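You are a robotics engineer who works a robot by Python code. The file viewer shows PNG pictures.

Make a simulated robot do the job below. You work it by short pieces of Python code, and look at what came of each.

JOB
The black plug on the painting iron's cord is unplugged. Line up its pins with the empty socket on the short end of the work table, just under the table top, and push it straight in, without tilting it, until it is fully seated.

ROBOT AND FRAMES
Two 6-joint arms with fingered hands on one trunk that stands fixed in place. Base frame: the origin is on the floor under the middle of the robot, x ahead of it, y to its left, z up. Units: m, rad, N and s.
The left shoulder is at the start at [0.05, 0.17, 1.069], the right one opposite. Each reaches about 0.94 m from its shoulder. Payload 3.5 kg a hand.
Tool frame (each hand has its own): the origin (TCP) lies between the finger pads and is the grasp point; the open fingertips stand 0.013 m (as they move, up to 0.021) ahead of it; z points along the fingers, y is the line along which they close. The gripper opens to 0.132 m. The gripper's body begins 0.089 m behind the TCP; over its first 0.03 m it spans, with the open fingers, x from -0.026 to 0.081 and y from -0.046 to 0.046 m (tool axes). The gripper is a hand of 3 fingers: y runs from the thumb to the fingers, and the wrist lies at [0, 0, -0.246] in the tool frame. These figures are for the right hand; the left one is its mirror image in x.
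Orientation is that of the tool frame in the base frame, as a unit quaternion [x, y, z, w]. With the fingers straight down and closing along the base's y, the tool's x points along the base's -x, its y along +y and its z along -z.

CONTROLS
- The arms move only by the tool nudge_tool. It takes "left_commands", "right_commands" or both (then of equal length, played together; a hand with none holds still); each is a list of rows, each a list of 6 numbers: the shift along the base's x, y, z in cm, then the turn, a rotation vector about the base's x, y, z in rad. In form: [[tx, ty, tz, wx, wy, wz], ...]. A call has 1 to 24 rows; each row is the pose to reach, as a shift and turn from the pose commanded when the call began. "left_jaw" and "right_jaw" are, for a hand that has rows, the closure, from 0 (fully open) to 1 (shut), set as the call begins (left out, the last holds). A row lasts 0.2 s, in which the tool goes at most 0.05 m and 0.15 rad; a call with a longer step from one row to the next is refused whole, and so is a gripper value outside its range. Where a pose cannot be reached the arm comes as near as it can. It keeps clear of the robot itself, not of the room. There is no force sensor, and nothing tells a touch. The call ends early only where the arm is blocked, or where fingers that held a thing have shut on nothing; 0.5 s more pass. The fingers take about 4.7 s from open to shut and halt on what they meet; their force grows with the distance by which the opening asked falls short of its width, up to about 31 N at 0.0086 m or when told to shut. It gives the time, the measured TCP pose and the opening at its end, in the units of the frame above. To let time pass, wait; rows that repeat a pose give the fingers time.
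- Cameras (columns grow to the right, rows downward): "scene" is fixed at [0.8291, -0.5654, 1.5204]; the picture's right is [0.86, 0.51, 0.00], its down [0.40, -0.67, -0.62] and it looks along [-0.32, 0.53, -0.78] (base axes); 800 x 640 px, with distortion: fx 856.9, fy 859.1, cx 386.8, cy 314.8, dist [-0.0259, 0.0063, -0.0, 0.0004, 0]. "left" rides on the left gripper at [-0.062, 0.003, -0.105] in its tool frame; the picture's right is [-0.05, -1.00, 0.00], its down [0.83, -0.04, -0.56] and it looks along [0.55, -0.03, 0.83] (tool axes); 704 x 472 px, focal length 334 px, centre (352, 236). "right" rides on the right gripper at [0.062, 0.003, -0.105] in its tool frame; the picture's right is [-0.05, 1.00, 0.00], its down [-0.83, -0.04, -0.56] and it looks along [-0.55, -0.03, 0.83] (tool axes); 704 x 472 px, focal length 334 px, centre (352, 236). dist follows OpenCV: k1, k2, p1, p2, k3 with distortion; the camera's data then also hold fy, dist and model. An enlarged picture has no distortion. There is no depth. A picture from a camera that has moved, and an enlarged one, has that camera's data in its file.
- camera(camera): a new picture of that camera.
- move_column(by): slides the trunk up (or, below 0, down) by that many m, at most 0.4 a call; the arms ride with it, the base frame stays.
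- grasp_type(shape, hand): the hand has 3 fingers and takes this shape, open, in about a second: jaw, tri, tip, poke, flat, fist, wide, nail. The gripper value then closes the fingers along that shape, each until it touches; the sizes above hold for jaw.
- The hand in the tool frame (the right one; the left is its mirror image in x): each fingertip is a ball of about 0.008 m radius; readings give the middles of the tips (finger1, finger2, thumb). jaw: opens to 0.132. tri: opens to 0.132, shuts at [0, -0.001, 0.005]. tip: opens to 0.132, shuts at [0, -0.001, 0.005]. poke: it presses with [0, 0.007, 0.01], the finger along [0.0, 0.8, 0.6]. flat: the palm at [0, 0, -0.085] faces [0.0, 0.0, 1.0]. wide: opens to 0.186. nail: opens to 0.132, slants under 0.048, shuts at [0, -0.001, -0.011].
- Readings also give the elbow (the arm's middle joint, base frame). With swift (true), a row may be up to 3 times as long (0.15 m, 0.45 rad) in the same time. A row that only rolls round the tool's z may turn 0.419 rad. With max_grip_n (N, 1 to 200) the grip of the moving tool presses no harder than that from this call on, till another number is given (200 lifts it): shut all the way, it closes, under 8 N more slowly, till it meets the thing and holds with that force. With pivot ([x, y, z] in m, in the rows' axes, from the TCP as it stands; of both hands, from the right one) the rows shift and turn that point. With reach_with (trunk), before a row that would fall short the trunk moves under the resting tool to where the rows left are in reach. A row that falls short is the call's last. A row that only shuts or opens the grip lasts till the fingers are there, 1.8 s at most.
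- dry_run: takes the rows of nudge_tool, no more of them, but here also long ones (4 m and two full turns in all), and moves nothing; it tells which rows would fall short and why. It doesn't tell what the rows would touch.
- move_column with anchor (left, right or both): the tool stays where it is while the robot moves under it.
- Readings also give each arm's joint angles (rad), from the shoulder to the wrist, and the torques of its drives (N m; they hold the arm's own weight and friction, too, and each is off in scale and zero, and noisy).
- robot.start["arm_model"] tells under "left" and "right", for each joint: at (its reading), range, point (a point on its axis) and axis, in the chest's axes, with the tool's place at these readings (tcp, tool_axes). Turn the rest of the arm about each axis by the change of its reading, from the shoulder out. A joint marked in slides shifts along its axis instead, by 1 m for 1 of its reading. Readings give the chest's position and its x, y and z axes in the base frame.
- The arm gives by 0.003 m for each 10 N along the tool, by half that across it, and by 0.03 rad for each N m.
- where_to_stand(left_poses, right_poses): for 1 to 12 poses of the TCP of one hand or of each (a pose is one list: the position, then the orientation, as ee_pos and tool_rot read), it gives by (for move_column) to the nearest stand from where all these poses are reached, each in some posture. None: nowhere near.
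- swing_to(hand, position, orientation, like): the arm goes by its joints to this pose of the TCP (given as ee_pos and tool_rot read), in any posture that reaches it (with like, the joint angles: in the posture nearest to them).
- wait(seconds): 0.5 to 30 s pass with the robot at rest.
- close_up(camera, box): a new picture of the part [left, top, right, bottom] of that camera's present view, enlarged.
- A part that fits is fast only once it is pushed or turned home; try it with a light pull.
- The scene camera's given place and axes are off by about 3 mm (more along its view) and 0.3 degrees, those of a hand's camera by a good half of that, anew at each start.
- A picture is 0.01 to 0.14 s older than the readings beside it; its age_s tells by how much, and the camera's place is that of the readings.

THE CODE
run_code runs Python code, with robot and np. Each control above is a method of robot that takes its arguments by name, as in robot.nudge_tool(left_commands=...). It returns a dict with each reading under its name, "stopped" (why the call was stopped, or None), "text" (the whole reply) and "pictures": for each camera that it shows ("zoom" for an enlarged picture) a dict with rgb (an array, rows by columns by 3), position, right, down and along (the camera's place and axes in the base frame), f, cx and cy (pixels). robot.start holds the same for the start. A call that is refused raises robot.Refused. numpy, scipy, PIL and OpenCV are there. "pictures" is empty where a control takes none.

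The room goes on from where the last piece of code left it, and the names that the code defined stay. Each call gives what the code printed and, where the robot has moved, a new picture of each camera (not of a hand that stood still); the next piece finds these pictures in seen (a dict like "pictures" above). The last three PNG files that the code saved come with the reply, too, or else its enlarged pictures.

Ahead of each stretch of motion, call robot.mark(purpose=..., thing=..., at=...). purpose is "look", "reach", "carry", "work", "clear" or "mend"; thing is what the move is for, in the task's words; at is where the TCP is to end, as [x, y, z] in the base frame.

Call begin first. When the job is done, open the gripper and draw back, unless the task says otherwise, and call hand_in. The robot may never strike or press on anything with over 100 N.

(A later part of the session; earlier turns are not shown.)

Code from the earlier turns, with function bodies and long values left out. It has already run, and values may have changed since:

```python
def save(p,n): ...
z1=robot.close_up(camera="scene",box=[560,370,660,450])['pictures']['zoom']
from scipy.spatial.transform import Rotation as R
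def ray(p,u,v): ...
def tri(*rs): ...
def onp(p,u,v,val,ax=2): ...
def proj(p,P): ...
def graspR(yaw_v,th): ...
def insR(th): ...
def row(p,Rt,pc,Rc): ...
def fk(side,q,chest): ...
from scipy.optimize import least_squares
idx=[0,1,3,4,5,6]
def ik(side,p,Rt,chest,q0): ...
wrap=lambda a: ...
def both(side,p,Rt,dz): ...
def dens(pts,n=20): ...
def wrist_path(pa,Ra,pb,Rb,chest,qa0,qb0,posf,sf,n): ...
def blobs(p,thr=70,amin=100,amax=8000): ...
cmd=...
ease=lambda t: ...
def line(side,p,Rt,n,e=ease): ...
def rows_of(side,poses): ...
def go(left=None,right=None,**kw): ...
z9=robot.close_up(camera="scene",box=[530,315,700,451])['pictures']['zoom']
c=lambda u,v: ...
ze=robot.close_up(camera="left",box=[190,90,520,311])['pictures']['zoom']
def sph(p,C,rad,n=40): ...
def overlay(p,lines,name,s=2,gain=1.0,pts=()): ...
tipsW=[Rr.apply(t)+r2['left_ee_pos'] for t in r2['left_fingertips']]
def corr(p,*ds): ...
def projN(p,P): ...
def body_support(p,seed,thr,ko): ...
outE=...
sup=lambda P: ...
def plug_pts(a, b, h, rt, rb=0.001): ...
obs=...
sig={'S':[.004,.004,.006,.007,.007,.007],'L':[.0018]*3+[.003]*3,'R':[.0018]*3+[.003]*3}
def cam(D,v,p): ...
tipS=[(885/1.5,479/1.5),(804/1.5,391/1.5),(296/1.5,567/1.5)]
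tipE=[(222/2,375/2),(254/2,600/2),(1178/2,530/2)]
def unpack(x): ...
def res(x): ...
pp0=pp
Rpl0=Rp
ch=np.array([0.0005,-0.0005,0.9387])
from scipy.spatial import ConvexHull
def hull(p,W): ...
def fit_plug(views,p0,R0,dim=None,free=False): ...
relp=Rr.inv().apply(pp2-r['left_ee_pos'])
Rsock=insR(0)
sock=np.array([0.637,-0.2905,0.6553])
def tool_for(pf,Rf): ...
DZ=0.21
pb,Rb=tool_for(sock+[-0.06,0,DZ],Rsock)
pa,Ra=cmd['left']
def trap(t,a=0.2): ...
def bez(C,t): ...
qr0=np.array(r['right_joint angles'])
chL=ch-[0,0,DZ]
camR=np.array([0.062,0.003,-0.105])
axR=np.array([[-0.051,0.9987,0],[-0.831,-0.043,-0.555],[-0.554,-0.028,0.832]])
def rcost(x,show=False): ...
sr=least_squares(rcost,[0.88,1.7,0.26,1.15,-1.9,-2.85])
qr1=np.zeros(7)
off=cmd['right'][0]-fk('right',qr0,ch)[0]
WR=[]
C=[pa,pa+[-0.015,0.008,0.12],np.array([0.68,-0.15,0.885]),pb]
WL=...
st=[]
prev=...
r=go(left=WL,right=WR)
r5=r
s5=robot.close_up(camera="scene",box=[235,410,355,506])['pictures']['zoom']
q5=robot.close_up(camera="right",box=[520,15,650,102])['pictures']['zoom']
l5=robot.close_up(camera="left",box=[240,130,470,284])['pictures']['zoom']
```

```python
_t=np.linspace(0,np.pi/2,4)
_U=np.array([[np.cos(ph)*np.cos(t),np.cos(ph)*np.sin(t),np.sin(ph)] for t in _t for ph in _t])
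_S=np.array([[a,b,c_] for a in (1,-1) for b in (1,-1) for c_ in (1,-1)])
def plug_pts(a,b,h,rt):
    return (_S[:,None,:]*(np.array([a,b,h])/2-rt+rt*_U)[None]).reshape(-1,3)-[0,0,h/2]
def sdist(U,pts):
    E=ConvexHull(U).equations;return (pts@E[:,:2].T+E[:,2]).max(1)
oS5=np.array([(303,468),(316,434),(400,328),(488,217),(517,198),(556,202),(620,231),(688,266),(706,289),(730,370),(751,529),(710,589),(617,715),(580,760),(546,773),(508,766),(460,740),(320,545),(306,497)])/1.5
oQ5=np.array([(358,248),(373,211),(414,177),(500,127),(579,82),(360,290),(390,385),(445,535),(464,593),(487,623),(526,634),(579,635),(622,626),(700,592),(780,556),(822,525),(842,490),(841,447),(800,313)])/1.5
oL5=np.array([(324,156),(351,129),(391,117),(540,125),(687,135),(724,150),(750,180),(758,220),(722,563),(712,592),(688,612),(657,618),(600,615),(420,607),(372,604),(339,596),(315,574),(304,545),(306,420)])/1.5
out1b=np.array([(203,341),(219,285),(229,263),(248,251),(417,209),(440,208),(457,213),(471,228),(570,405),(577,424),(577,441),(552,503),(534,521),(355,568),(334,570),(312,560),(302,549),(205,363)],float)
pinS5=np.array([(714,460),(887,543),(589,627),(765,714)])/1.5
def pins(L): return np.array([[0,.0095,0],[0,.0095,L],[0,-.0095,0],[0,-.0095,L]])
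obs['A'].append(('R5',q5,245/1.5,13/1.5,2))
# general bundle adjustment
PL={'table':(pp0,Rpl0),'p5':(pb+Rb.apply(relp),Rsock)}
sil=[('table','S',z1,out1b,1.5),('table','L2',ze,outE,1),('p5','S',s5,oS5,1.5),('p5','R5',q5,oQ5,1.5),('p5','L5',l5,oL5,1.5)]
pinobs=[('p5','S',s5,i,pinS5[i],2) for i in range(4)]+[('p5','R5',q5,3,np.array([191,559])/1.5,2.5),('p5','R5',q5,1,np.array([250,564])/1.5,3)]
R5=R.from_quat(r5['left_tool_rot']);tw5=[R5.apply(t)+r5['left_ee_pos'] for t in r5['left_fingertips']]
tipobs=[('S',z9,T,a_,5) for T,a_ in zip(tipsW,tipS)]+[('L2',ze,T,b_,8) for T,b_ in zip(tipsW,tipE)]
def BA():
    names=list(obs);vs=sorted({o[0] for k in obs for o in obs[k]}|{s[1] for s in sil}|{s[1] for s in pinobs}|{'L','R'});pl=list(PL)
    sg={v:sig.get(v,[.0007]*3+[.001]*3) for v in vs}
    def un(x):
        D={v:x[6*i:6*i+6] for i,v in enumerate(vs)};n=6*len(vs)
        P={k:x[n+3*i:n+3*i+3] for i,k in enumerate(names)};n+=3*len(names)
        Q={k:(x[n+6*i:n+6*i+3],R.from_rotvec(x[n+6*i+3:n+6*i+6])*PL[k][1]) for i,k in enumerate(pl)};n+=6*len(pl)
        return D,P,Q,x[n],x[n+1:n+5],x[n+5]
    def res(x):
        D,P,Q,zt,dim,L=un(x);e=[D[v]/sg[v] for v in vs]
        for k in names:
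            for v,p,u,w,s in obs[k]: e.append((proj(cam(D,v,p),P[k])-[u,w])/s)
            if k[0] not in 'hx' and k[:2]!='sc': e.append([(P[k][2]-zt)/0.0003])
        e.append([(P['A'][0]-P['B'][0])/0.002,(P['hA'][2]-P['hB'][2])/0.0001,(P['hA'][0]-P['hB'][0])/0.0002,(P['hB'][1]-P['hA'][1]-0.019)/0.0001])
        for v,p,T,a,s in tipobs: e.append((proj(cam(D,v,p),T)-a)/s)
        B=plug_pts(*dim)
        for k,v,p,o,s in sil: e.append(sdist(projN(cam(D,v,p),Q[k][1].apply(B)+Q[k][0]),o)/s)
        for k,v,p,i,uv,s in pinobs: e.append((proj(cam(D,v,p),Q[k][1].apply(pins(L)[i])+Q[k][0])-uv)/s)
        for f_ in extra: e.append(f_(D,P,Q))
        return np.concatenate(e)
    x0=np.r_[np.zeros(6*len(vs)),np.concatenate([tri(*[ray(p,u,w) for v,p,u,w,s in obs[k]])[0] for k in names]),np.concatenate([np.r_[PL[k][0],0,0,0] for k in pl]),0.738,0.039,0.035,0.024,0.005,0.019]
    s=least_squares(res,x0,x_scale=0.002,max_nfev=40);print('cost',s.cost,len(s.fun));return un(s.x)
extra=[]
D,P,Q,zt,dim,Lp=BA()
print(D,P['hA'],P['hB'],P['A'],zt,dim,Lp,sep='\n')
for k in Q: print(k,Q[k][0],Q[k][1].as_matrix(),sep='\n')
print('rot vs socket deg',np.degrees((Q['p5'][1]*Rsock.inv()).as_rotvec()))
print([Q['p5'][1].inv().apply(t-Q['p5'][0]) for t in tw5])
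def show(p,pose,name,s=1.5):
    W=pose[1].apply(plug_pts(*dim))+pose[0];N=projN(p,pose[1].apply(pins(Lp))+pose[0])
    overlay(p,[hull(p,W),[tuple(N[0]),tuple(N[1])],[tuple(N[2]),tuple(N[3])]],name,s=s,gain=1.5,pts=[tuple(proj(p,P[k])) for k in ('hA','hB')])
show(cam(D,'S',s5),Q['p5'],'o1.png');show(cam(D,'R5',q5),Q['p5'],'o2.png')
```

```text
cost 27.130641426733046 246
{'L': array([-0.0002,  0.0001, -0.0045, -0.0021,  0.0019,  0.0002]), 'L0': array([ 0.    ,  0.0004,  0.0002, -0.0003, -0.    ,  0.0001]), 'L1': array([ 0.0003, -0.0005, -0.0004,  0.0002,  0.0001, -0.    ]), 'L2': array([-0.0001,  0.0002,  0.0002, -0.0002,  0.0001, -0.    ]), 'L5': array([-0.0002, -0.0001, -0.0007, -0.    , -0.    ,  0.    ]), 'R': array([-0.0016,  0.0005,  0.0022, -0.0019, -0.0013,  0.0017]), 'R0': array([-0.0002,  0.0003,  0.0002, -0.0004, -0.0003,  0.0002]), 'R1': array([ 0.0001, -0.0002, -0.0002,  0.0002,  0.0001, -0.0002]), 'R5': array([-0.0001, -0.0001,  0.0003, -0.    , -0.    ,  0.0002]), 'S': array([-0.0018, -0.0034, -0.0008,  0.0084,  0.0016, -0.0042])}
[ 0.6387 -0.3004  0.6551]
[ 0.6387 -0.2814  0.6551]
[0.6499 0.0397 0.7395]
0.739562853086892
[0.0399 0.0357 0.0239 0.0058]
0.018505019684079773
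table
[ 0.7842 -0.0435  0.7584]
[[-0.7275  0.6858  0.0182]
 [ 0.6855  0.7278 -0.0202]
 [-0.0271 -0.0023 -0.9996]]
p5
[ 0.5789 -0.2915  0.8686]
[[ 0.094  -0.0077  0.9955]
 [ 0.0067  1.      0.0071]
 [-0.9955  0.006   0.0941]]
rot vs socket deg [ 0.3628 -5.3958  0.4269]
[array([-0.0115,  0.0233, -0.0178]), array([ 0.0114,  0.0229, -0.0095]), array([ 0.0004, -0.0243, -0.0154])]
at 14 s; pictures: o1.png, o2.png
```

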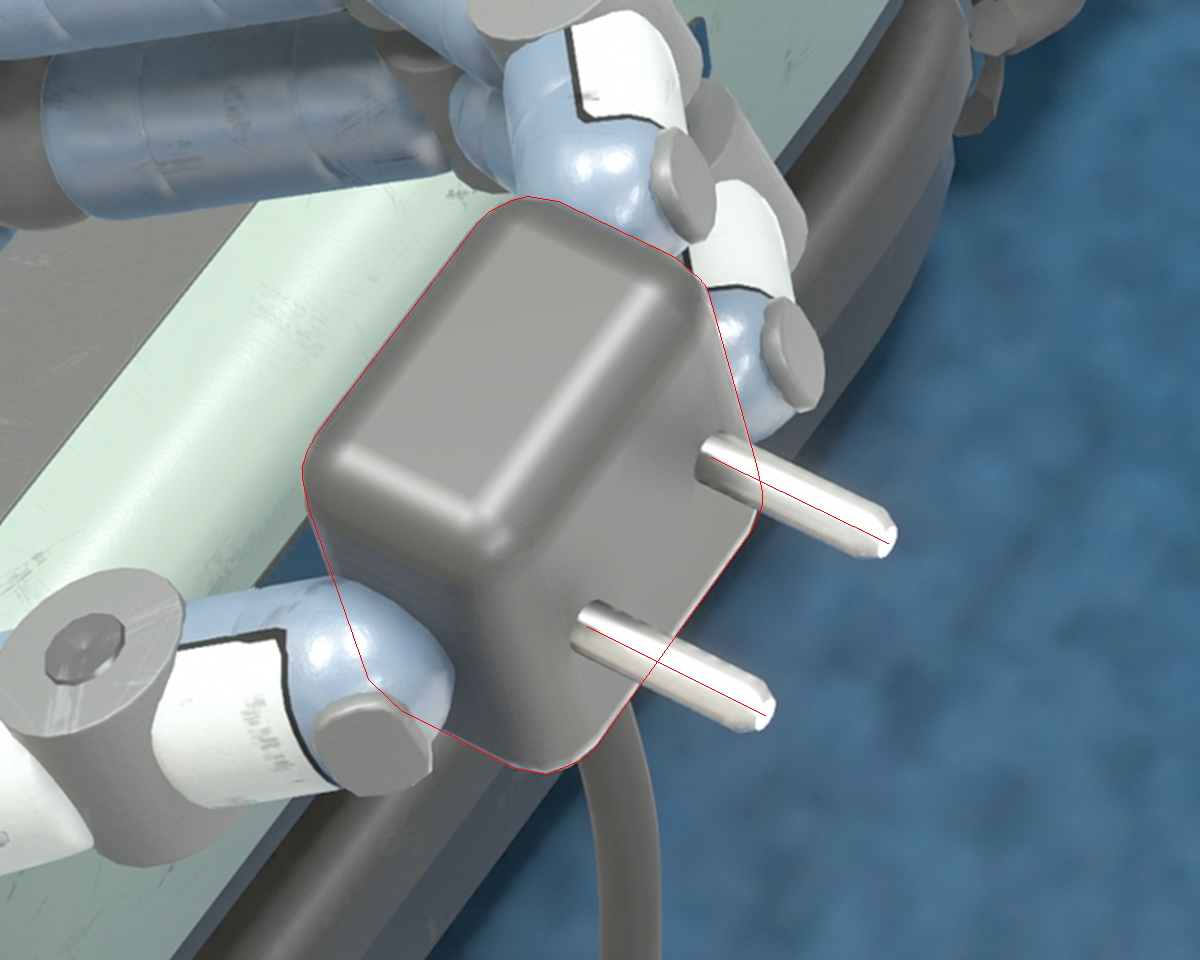

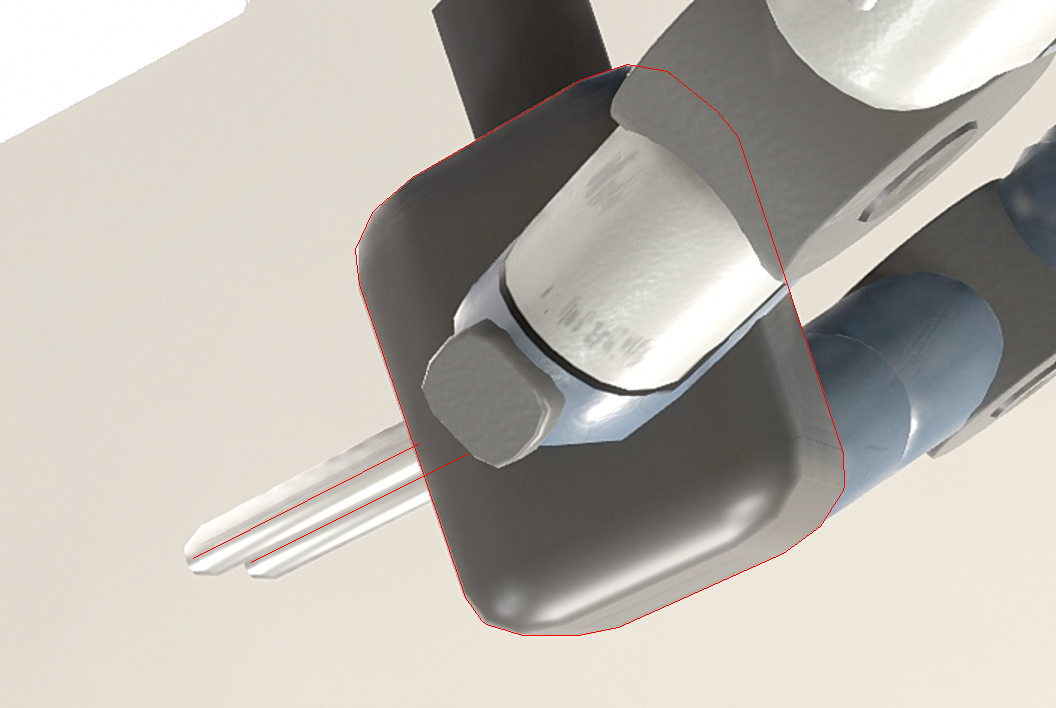

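```python
relR=R5.inv()*Q['p5'][1];relp=R5.inv().apply(Q['p5'][0]-r5['left_ee_pos'])
robot.mark(purpose="carry",thing="black plug",at=[float(x) for x in pb-[0,0,DZ]])
r=robot.move_column(by=-DZ);print(r['text'])
for s_ in cmd: cmd[s_][0]=cmd[s_][0]-[0,0,DZ]
```

```text
time_s: 17.4
left_ee_pos: [0.5611, -0.2901, 0.6555]
left_tool_rot: [-0.006, 0.54, 0.004, 0.842]
left_opening: 0.0327
left_shape: jaw
left_fingertips: [[-0.012, 0.0241, 0.0049], [0.0124, 0.0239, 0.0052], [0.0004, -0.0234, 0.0027]]
left_joint angles: [-1.018, 1.26, 0.0, 0.152, 0.967, 1.25, 0.539]
left_joint torques: [-0.92, 12.67, -1.01, -9.65, -0.54, 0.58, 0.5]
left_elbow: [0.2838, -0.2147, 0.5868]
right_ee_pos: [0.6104, -0.518, 0.7067]
right_tool_rot: [-0.274, 0.8, 0.305, 0.438]
right_opening: 0.132
right_shape: jaw
right_fingertips: [[0.012, 0.0748, 0.0051], [-0.0117, 0.0735, 0.0045], [-0.0003, -0.0746, 0.0042]]
right_joint angles: [0.887, 1.695, 0.0, 0.264, 1.141, -1.85, -2.859]
right_joint torques: [-0.12, 15.05, 0.3, 2.49, 0.81, 0.18, -0.04]
right_elbow: [0.4158, -0.6214, 0.805]
trunk travel left (down, up): [-0.214, 0.496]
chest position: [0.0007, -0.0, 0.7282]
chest axes: [[1.0, 0.0, 0.0001], [0.0, 1.0, 0.0011], [-0.0001, -0.0011, 1.0]]
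at 17 s; pictures: scene, right, left
```

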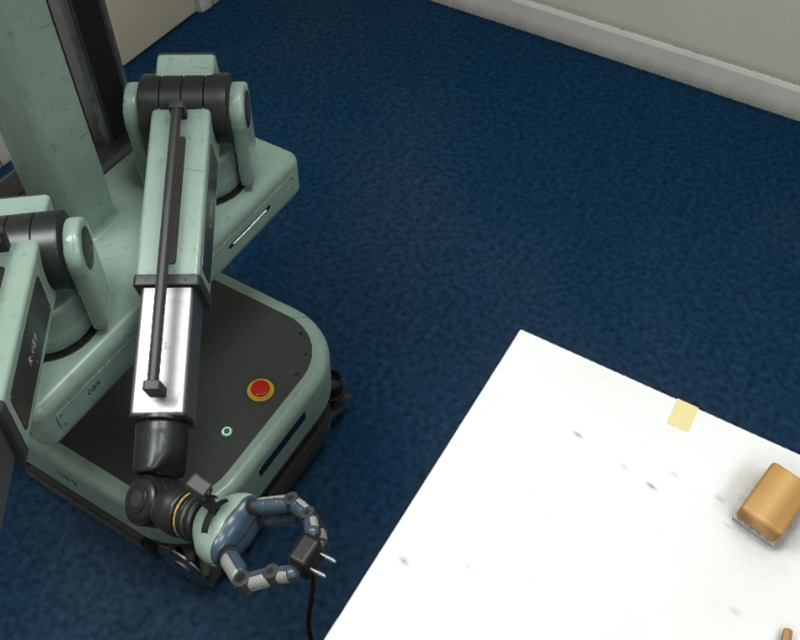

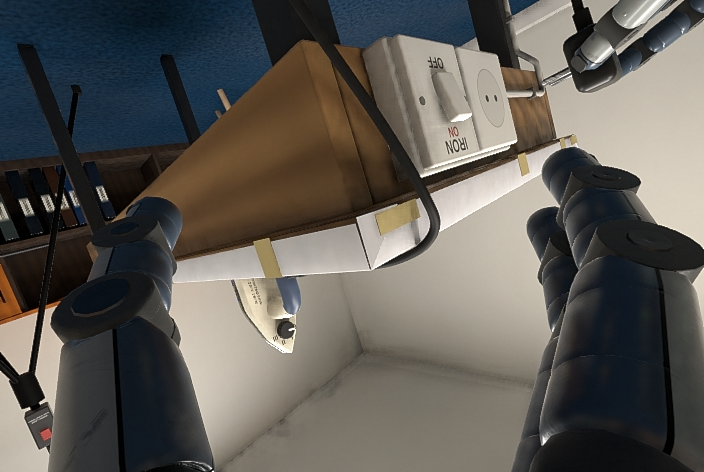

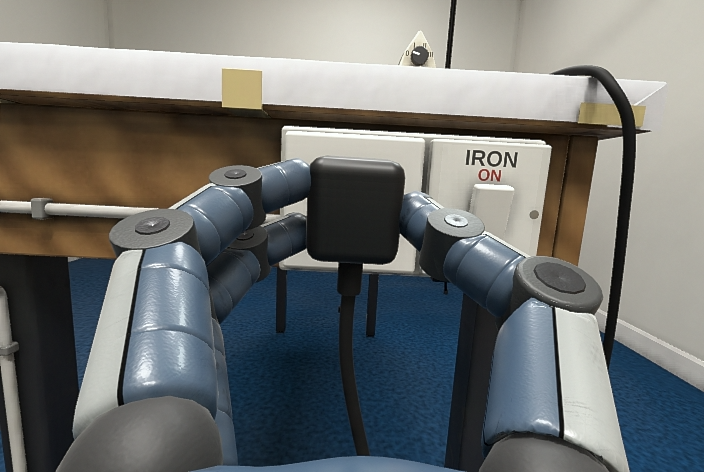

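```python
r6=r;S6=dict(seen)
s6=robot.close_up(camera="scene",box=[270,510,390,606])['pictures']['zoom']
q6=robot.close_up(camera="right",box=[450,15,640,142])['pictures']['zoom']
q6b=robot.close_up(camera="right",box=[340,20,540,154])['pictures']['zoom']
l6=robot.close_up(camera="left",box=[262,105,562,306])['pictures']['zoom']
overlay(s6,[],'o1.png',s=1.5,gain=1.5);overlay(q6,[],'o2.png',s=2,gain=1.3);overlay(l6,[],'o3.png',s=2,gain=1.0)
print(blobs(q6,70,60,600),blobs(q6b,100,60,1500),blobs(l6,160,100,700),sep='\n')
```

```text
[(np.float64(684.7), np.float64(65.2), 83), (np.float64(400.7), np.float64(215.4), 460), (np.float64(283.5), np.float64(274.5), 450), (np.float64(292.3), np.float64(305.8), 135), (np.float64(373.2), np.float64(437.5), 340), (np.float64(327.7), np.float64(463.0), 405), (np.float64(388.9), np.float64(466.9), 136)]
[(np.float64(660.2), np.float64(121.7), 184), (np.float64(319.4), np.float64(152.2), 267), (np.float64(336.5), np.float64(154.1), 253), (np.float64(353.2), np.float64(153.2), 311), (np.float64(518.1), np.float64(276.9), 174), (np.float64(548.5), np.float64(275.7), 153), (np.float64(292.9), np.float64(285.4), 308), (np.float64(351.1), np.float64(291.6), 139), (np.float64(250.1), np.float64(376.4), 583), (np.float64(255.1), np.float64(379.0), 145), (np.float64(407.9), np.float64(392.2), 185), (np.float64(390.8), np.float64(395.1), 190), (np.float64(444.1), np.float64(434.3), 144), (np.float64(431.2), np.float64(439.4), 409), (np.float64(269.0), np.float64(429.4), 68), (np.float64(408.3), np.float64(443.0), 425), (np.float64(385.1), np.float64(448.1), 468), (np.float64(218.4), np.float64(432.3), 63), (np.float64(276.5), np.float64(456.0), 70)]
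[(np.float64(483.3), np.float64(122.9), 268), (np.float64(507.3), np.float64(123.1), 693), (np.float64(545.6), np.float64(126.4), 654), (np.float64(583.3), np.float64(128.4), 684), (np.float64(521.0), np.float64(164.3), 363), (np.float64(548.9), np.float64(165.8), 379), (np.float64(503.8), np.float64(212.8), 101), (np.float64(396.5), np.float64(227.2), 123), (np.float64(381.7), np.float64(229.5), 138), (np.float64(639.0), np.float64(258.6), 401), (np.float64(453.7), np.float64(281.2), 258)]
at 17 s; pictures: o1.png, o2.png, o3.png
```

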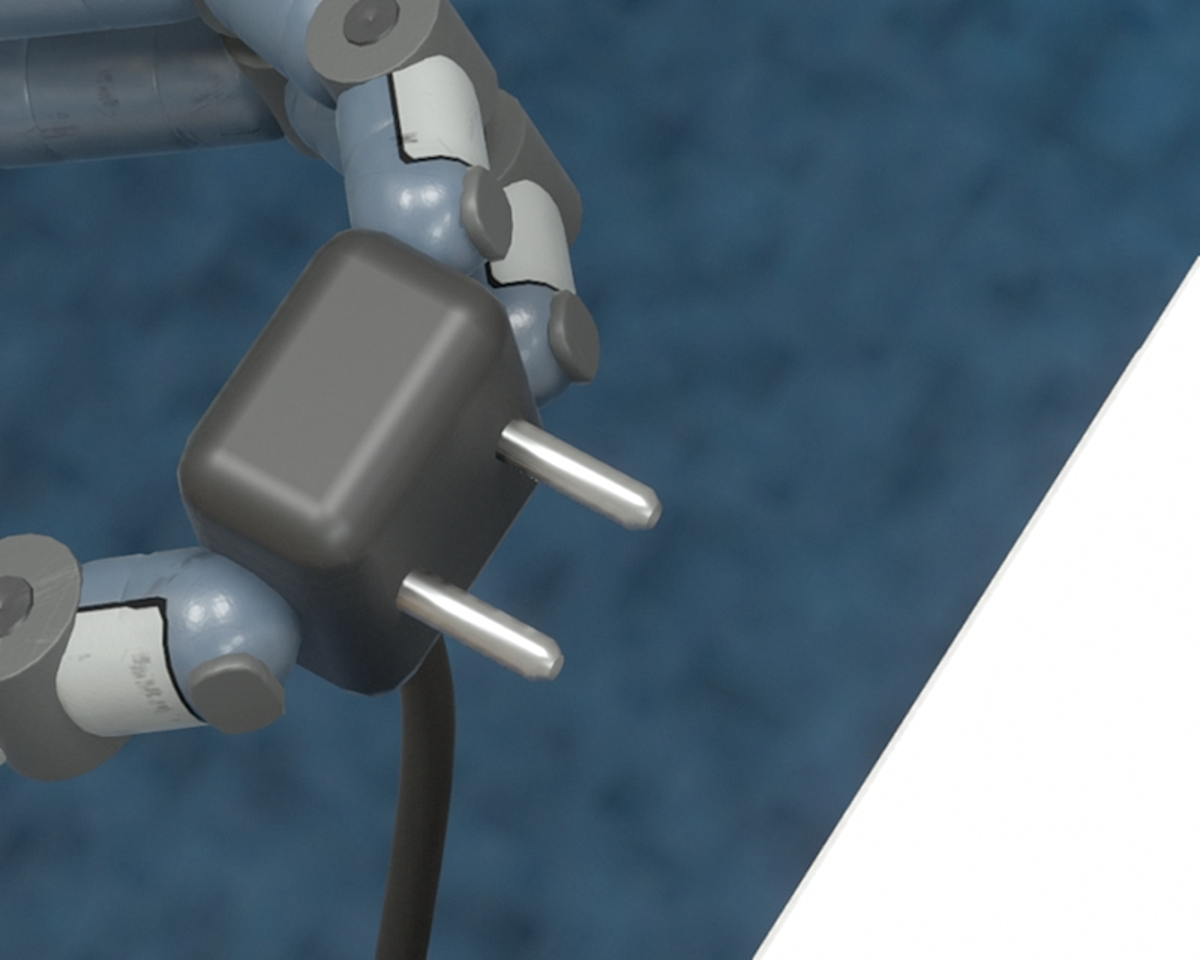

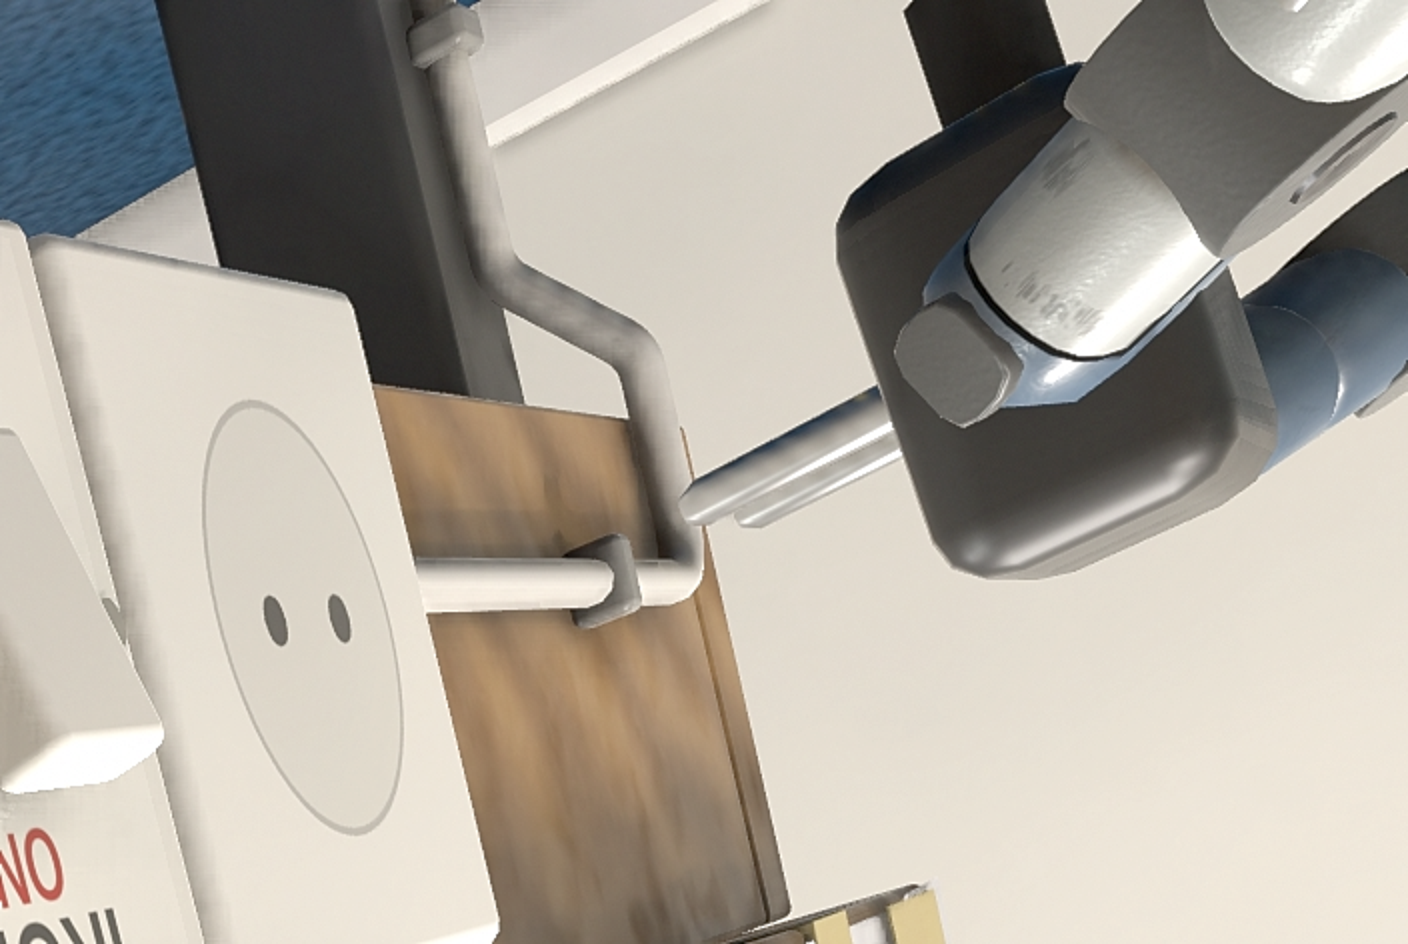

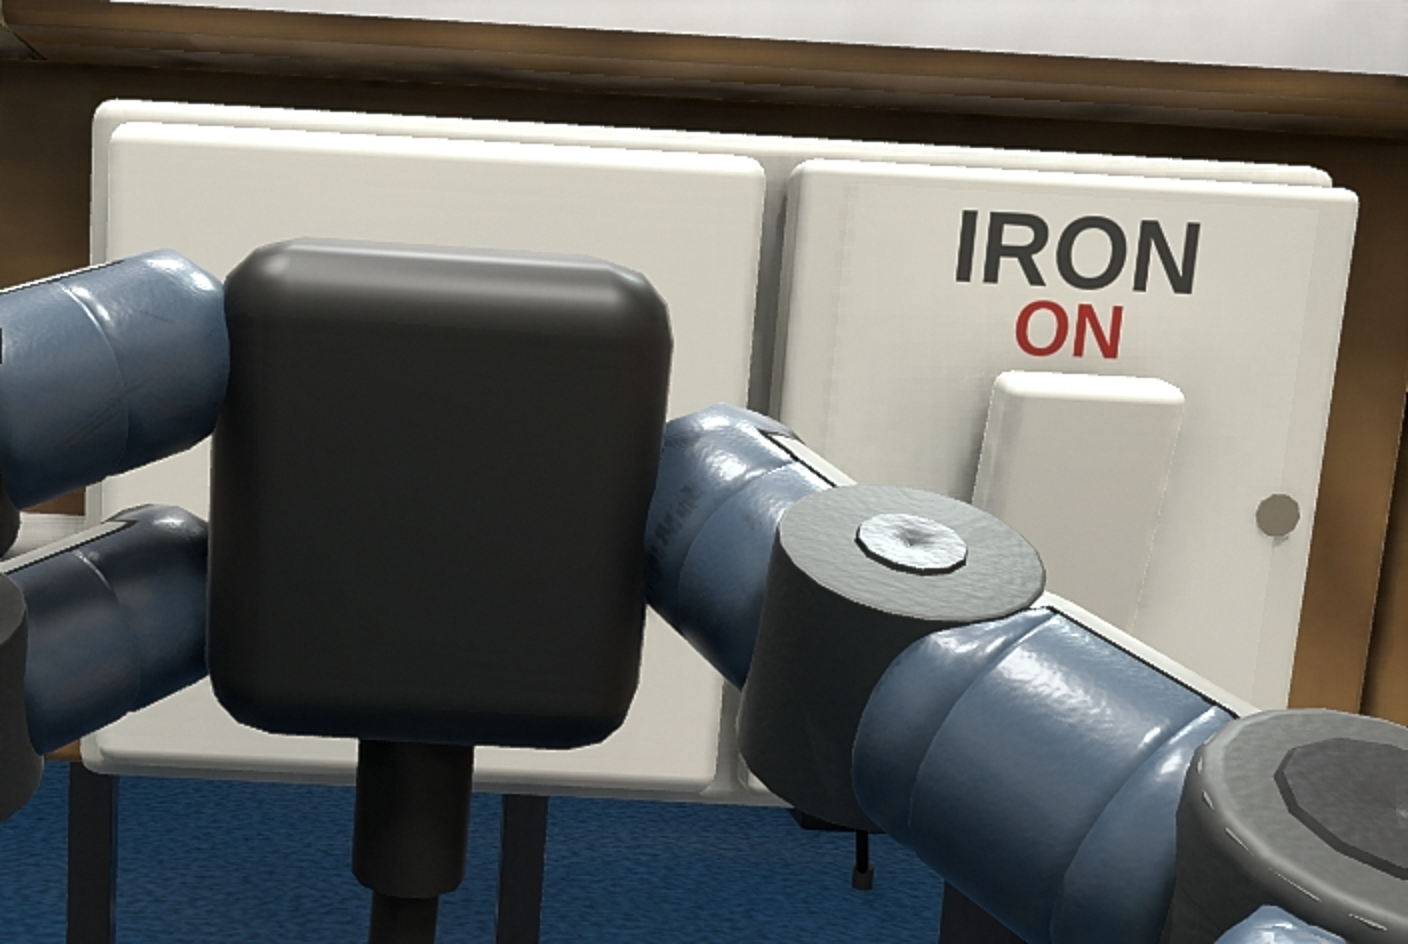

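```python
print(blobs(q6,150,100,400))
obs['hA'].append(('R6',q6,138,310.3,0.6));obs['hB'].append(('R6',q6,170,309.2,0.6))
obs['sc2']+= [('R6',q6b,292.9,285.4,1),('L6',l6,639.0,257.6,1)]
obs['B']+=[('R6',S6['right'],370.5,270,1),('L6',S6['left'],667,82,1)]
oS6=np.array([(178,471),(190,439),(260,338),(330,243),(351,229),(382,232),(430,255),(491,290),(506,310),(525,375),(510,526),(432,648),(402,683),(374,695),(343,690),(302,668),(196,540),(181,497)])/1.5
oQ6=np.array([(837,226),(851,194),(888,163),(970,114),(1038,76),(838,264),(865,345),(914,485),(932,540),(953,567),(988,578),(1036,579),(1076,570),(1150,538),(1220,506),(1258,479),(1276,447),(1275,408),(1238,287)])/2
oL6=np.array([(226,277),(254,249),(296,237),(450,245),(600,256),(638,271),(665,302),(673,343),(636,694),(625,724),(601,743),(569,749),(500,745),(330,738),(276,735),(243,726),(217,703),(207,673),(211,480)])/2
pinS6=np.array([(511,440),(653,515),(410,592),(555,667)])/1.5
PL['p6']=(Q['p5'][0]-[0,0,DZ],Q['p5'][1])
sil+=[('p6','S',s6,oS6,1.5),('p6','R6',q6,oQ6,1),('p6','L6',l6,oL6,1)]
pinobs+=[('p6','S',s6,i,pinS6[i],2) for i in range(4)]+[('p6','R6',q6,3,np.array([685,509])/2,2)]
oPL=np.array([(112,140),(109,220),(102,510),(97,745),(140,122),(440,138),(735,155),(764,180),(757,300),(750,400),(724,680),(716,765),(690,785),(520,777),(330,767),(130,759)])/2
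oPR=np.array([(110,246),(220,267),(330,288),(358,320),(400,495),(450,710),(495,905)])/2
_tri=tri
def tri(*rs): return _tri(*rs) if rs else (np.array([0.08,0.08,0.003]),0)
obs['xplate']=[]
platev=[('L6',l6,oPL,1),('R6',q6,oPR,1)]
def fplate(D,P,Q):
    W=Rsock.apply(plug_pts(P['xplate'][0],P['xplate'][1],0.009,P['xplate'][2]))+(P['hA']+P['hB'])/2+[0.0003,0,0]
    return np.concatenate([sdist(projN(cam(D,v,p),W),o)/s for v,p,o,s in platev]+[[(P['xplate'][2]-0.003)/0.001]])
extra=[fplate]
D,P,Q,zt,dim,Lp=BA()
sock=(P['hA']+P['hB'])/2
print({k:D[k] for k in ('S','L','R','L6','R6')},sock,P['xplate'],zt,dim,Lp,sep='\n')
for k in ('p5','p6'): print(k,Q[k][0],np.degrees((Q[k][1]*Rsock.inv()).as_rotvec()))
print(cmd['left'][0])
```

```text
[(np.float64(169.7), np.float64(309.2), 185), (np.float64(137.8), np.float64(310.4), 211), (np.float64(89.7), np.float64(416.6), 206), (np.float64(21.7), np.float64(432.0), 276), (np.float64(8.1), np.float64(436.0), 175), (np.float64(18.6), np.float64(467.1), 134)]
cost 1015.1219368396889 360
{'S': array([ 0.0046,  0.0046, -0.0027,  0.0183, -0.0059, -0.0041]), 'L': array([-0.0007,  0.0002, -0.0036, -0.0064,  0.0022, -0.0026]), 'R': array([-0.0085,  0.004 ,  0.003 ,  0.0054,  0.0152,  0.0021]), 'L6': array([-0.0008,  0.0004, -0.0003,  0.0001, -0.0002, -0.0002]), 'R6': array([-0.0015, -0.0007, -0.0018,  0.0033,  0.0044,  0.0019])}
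[ 0.6406 -0.2895  0.6534]
[0.0794 0.0812 0.0056]
0.7385618265340708
[0.0401 0.0357 0.0244 0.0061]
0.01840942485274799
p5 [ 0.5805 -0.2921  0.8689] [ 0.4797 -4.9972  0.9791]
p6 [ 0.5781 -0.2892  0.6575] [ 1.1533 -4.9394  1.9867]
[ 0.5612 -0.292   0.6531]
at 17 s; pictures: none, as the robot has not moved
```

```python
def report():
    for k in obs:
        print(k,[(v,np.round((proj(cam(D,v,p),P[k])-[u,w])/s,1).tolist()) for v,p,u,w,s in obs[k]])
    for k,v,p,o,s in sil: print(k,v,np.round(sdist(projN(cam(D,v,p),Q[k][1].apply(plug_pts(*dim))+Q[k][0]),o)/s,1))
    for k,v,p,i,uv,s in pinobs: print(k,v,i,np.round((proj(cam(D,v,p),Q[k][1].apply(pins(Lp)[i])+Q[k][0])-uv)/s,1))
    print(np.round(fplate(D,P,Q),1))
report()
for p in (S6['right'],q6,q6b,S6['left'],l6): print(p['position'],p['along'],p['f'],p['cx'],p['cy'])
save(q6b,'o1.png')
```

```text
A [('S', [-0.6, 0.2]), ('L0', [-0.4, 1.1]), ('L1', [-0.3, -0.1]), ('L2', [0.4, 0.6]), ('R5', [-2.0, 1.3])]
dark [('S', [0.3, 0.5]), ('L2', [0.1, 0.4])]
vio [('S', [0.7, 0.2]), ('L2', [0.4, 0.3])]
vio2 [('S', [0.1, 0.5]), ('L2', [-0.1, 0.8])]
t1 [('S', [0.8, 0.5]), ('L2', [0.6, 0.8])]
t2 [('S', [0.5, 0.2]), ('L2', [0.5, 0.5])]
B [('R0', [-0.7, 0.9]), ('R1', [0.4, 1.8]), ('R6', [1.9, -1.8]), ('L6', [1.9, -0.2])]
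s1 [('R0', [0.0, -1.9]), ('S', [1.2, 0.9])]
s2 [('R0', [-0.2, -0.9]), ('S', [0.9, 0.3])]
hA [('R0', [0.3, 0.4]), ('R1', [0.8, -0.1]), ('R6', [-11.3, 6.7])]
hB [('R0', [-0.5, -0.2]), ('R1', [-1.0, -0.7]), ('R6', [-13.3, 7.8])]
sc1 [('R0', [-0.0, 0.0]), ('R1', [0.0, -0.0])]
sc2 [('R0', [0.2, 1.1]), ('R1', [0.6, 1.1]), ('R6', [0.1, -1.8]), ('L6', [0.7, -1.7])]
xplate []
table S [-0.2 -0.2  1.2  0.2 -0.1  0.   1.2 -0.2 -0.8  1.   1.1  0.9  0.9 -0.3
  0.6  0.   0.1  1. ]
table L2 [-0.4  1.2 -0.6 -0.8 -0.8 -0.6  0.8 -0.5 -0.2  0.5  0.5 -0.3 -0.5  0.1
  0.3 -0.8]
p5 S [-0.9 -0.7 -2.  -2.   0.6  0.   0.3  1.2 -0.4 -0.1 -1.2 -0.9 -1.8 -0.6
 -0.4  0.5 -0.3  0.1 -0.4]
p5 R5 [ 0.3  1.4  0.6  0.7  0.8  0.7  1.3 -1.1 -1.  -0.2  0.1  0.2  0.8  0.9
  0.6  0.8  0.2 -0.3  0.6]
p5 L5 [-0.3 -0.3  0.1 -0.2  0.7 -0.4 -0.9 -0.7  0.4  0.9  0.5 -0.5 -1.1 -0.2
 -0.3  0.3  0.8  0.6 -0.4]
p6 S [-0.5 -0.5 -2.  -2.1 -0.1  1.3  1.7  1.8  0.7 -0.  -0.4 -1.  -1.9 -0.5
  1.1  0.9  0.6  0.3]
p6 R6 [ 1.   1.8  1.5  2.4  2.1  0.8  0.4 -1.1 -0.7  0.8  1.9  1.2  1.5  1.8
  1.6  2.6  2.   1.5  2.4]
p6 L6 [ 0.1 -1.3 -2.5 -1.9 -0.5 -1.7 -2.9 -2.7  0.2  0.6 -0.6 -2.3 -3.  -1.3
 -1.1 -1.  -0.4 -1.3 -1.1]
p5 S 0 [-0.2 -0.7]
p5 S 1 [ 0.9 -0.2]
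p5 S 2 [0.5 0.1]
p5 S 3 [1.1 0.2]
p5 R5 3 [ 0.8 -1. ]
p5 R5 1 [ 0.1 -0.7]
p6 S 0 [-0.8 -1. ]
p6 S 1 [ 0.7 -1.3]
p6 S 2 [ 1.1 -1.3]
p6 S 3 [ 1.9 -0.9]
p6 R6 3 [ 1.6 -1.1]
[  3.2  -1.4  -1.2   5.5   3.4   2.4   4.1   3.    0.2   1.2   0.7   3.3
   2.7   0.8   0.7   2.8  -1.4  -4.4  -1.  -12.6 -19.9 -20.8  -8.1   2.6]
[ 0.5231 -0.6016  0.698 ] [0.7243 0.6797 0.1158] 334.5 352.0 236.0
[ 0.5231 -0.6016  0.698 ] [0.7243 0.6797 0.1158] 1239.3 -363.1 819.6
[ 0.5231 -0.6016  0.698 ] [0.7243 0.6797 0.1158] 1177.4 42.2 760.5
[ 0.4396 -0.2887  0.6678] [ 0.9871 -0.0154 -0.1592] 334.5 352.0 236.0
[ 0.4396 -0.2887  0.6678] [ 0.9871 -0.0154 -0.1592] 784.9 211.2 307.6
at 17 s; pictures: o1.png
```

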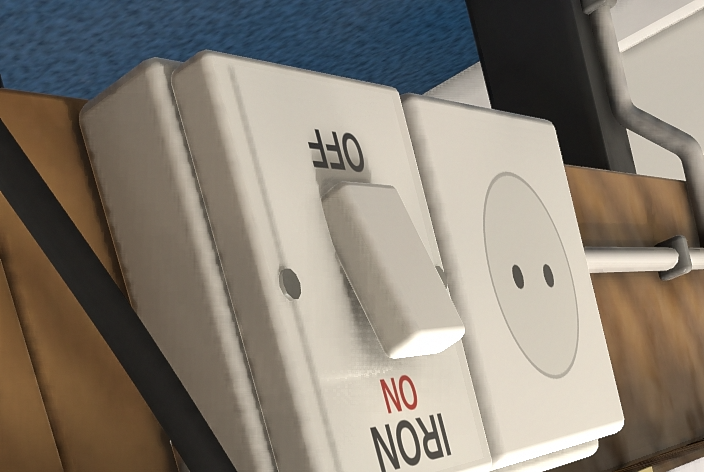

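```python
def fplate(D,P,Q):
    W=Rsock.apply(plug_pts(P['xplate'][0],P['xplate'][1],0.009,P['xplate'][2]))+(P['hA']+P['hB'])/2+[0.0093,0,0]
    return np.concatenate([sdist(projN(cam(D,v,p),W),o)/s for v,p,o,s in platev]+[[(P['xplate'][2]-0.003)/0.001]])
extra=[fplate]
D,P,Q,zt,dim,Lp=BA()
sock=(P['hA']+P['hB'])/2
print({k:D[k] for k in ('S','L','R','L6','R6')},sock,P['xplate'],zt,dim,Lp,sep='\n')
for k in ('p5','p6'): print(k,Q[k][0],np.degrees((Q[k][1]*Rsock.inv()).as_rotvec()))
report()
```

```text
cost 47.643108750365954 360
{'S': array([-0.0008, -0.0033, -0.0014,  0.0087,  0.0006, -0.0034]), 'L': array([-0.0004, -0.0002, -0.0045, -0.0029,  0.0025, -0.0003]), 'R': array([-0.0018,  0.0003,  0.0027, -0.0034,  0.0003,  0.0003]), 'L6': array([-0.0001, -0.0005,  0.0001,  0.    ,  0.0001, -0.0003]), 'R6': array([-0.0002, -0.0001, -0.0002, -0.0004,  0.0004, -0.0001])}
[ 0.6389 -0.2909  0.6552]
[0.0829 0.0835 0.0022]
0.7394003477118832
[0.04   0.0359 0.0239 0.0059]
0.0185074358911932
p5 [ 0.5789 -0.2914  0.8685] [ 0.1949 -5.517   0.4172]
p6 [ 0.5791 -0.2906  0.6593] [ 0.3239 -5.3832  0.5794]
A [('S', [0.3, -0.4]), ('L0', [0.0, 0.9]), ('L1', [0.4, -0.6]), ('L2', [-0.1, -0.1]), ('R5', [0.2, -0.2])]
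dark [('S', [0.2, 0.5]), ('L2', [0.1, 0.3])]
vio [('S', [0.6, 0.2]), ('L2', [0.3, 0.2])]
vio2 [('S', [0.1, 0.4]), ('L2', [0.0, 0.6])]
t1 [('S', [0.5, 0.1]), ('L2', [0.4, 0.3])]
t2 [('S', [0.3, -0.2]), ('L2', [0.3, -0.1])]
B [('R0', [-0.2, 0.1]), ('R1', [0.1, 0.3]), ('R6', [0.4, 0.2]), ('L6', [0.1, -0.0])]
s1 [('R0', [-0.1, -0.2]), ('S', [0.2, -0.0])]
s2 [('R0', [-0.1, 0.2]), ('S', [-0.1, -0.2])]
hA [('R0', [-0.3, 0.1]), ('R1', [-0.0, -0.1]), ('R6', [0.0, 0.2])]
hB [('R0', [-0.1, 0.2]), ('R1', [0.0, 0.1]), ('R6', [0.0, 0.0])]
sc1 [('R0', [0.2, -0.1]), ('R1', [-0.2, 0.1])]
sc2 [('R0', [0.8, -0.4]), ('R1', [0.1, -0.3]), ('R6', [-0.7, -0.6]), ('L6', [0.3, -1.2])]
xplate []
table S [-0.4 -0.4  1.3  0.8  0.3  0.1  1.  -0.5 -0.6  0.6  0.5  0.6  1.4 -0.
  0.7 -0.2 -0.1  0.8]
table L2 [-0.5  1.  -0.7 -0.6 -0.4 -0.4  0.6 -0.7 -0.6  0.3  0.2 -0.2 -0.4 -0.1
  0.1 -0.9]
p5 S [-0.3  0.2 -0.7 -1.   0.9 -0.3 -0.3  0.8 -0.7 -0.1 -0.7 -0.1 -0.6 -0.1
 -0.4  0.1 -0.5  0.4  0.1]
p5 R5 [-0.4  0.6 -0.1 -0.1 -0.2  0.3  1.3 -0.4 -0.1 -0.7 -0.7 -0.1  0.2  0.5
  0.3  0.2 -0.3 -0.5  1.1]
p5 L5 [-1.2 -0.4  0.6  0.3  0.9 -0.2 -0.8 -0.4 -0.2  0.4  0.2 -0.3 -0.6 -0.
 -0.3  0.2  0.5  0.5 -0.7]
p6 S [-0.1 -0.6 -0.9 -1.6  0.5 -0.1  0.4  0.8 -0.3 -0.6 -0.3  0.5 -1.2 -1.2
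 -0.2  0.1  0.8  0.6]
p6 R6 [-0.3  0.1 -0.5  0.1 -0.3  0.7  0.8 -0.3 -0.1 -0.9 -0.4  0.3  0.1  0.4
 -0.   0.4 -0.3 -0.6  0.6]
p6 L6 [-0.3 -0.1  0.4  0.2  0.7 -0.3 -0.9 -0.2  0.4  0.9  0.4 -0.4 -0.9  0.1
  0.   0.2  1.   0.7 -0.5]
p5 S 0 [-0.9 -0.9]
p5 S 1 [0.3 0.1]
p5 S 2 [-0.5 -0.3]
p5 S 3 [0.2 0.3]
p5 R5 3 [0.6 0. ]
p5 R5 1 [ 0.1 -0.3]
p6 S 0 [-1.  -0.4]
p6 S 1 [0.2 0.5]
p6 S 2 [-0.3 -1.3]
p6 S 3 [0.2 0.2]
p6 R6 3 [ 0.6 -0.2]
[-0.8 -0.2  0.3  0.8 -0.3  0.3  0.3 -1.4  0.3  1.1  0.3  0.  -0.8 -0.5
 -0.8  0.2 -0.   0.4  0.8 -0.   0.2 -0.3 -1.  -0.8]
at 17 s; pictures: none, as the robot has not moved
```

```python
print(P['A'],P['B'])
def setrel(pose):
    global relR,relp
    relR=cmd['left'][1].inv()*pose[1];relp=cmd['left'][1].inv().apply(pose[0]-cmd['left'][0])
setrel(Q['p6'])
pt,Rt=tool_for(sock+[-0.0225,0,0.0007],Rsock)
L=line('left',pt,Rt,7)
print(robot.dry_run(left_commands=rows_of('left',L+[(pt+[0.035,0,0],Rt)]))['text'])
robot.mark(purpose="carry",thing="black plug",at=[float(x) for x in pt])
r=go(left=L)
def snap():
    s=robot.close_up(camera="scene",box=[290,520,410,616])['pictures']['zoom']
    q=robot.close_up(camera="right",box=[465,50,590,134])['pictures']['zoom']
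    l=robot.close_up(camera="left",box=[210,105,510,306])['pictures']['zoom']
    return s,q,l
s7,q7,l7=snap();r7=r
exp=(sock+[-0.0225,0,0],Rsock)
show(cam(D,'S',s7),exp,'o1.png');show(cam(D,'R6',q7),exp,'o2.png',2);show(corr(l7,D['L']),exp,'o3.png',2)
print(q7['position'],q6['position'])
```

```text
[0.6499 0.0398 0.7394] [ 0.6505 -0.4791  0.7393]
every row is in reach
left fingertips at the last pose, as now bent (base frame): [[0.633, -0.267, 0.666], [0.641, -0.267, 0.644], [0.635, -0.314, 0.655]]
left pos [0.5974, -0.2909, 0.6533] err mm [-0.6355  1.2124  1.8804] rot err [ 0.0025 -0.003  -0.0047]
  open 0.0319 tips [[-0.0116, 0.0225, 0.006], [0.0121, 0.0236, 0.0053], [-0.0005, -0.0231, 0.004]] q [-0.972, 1.3, 0.0, 0.161, 1.042, 1.138, 0.508] tau [-0.02, 13.32, -0.43, -8.73, -0.62, 0.36, 0.37]
stopped None t 19.2 chest [0.0007, -0.0, 0.7281]
[ 0.5234 -0.6011  0.6975] [ 0.5231 -0.6016  0.698 ]
at 19 s; pictures: scene, left, o1.png, o2.png, o3.png
```

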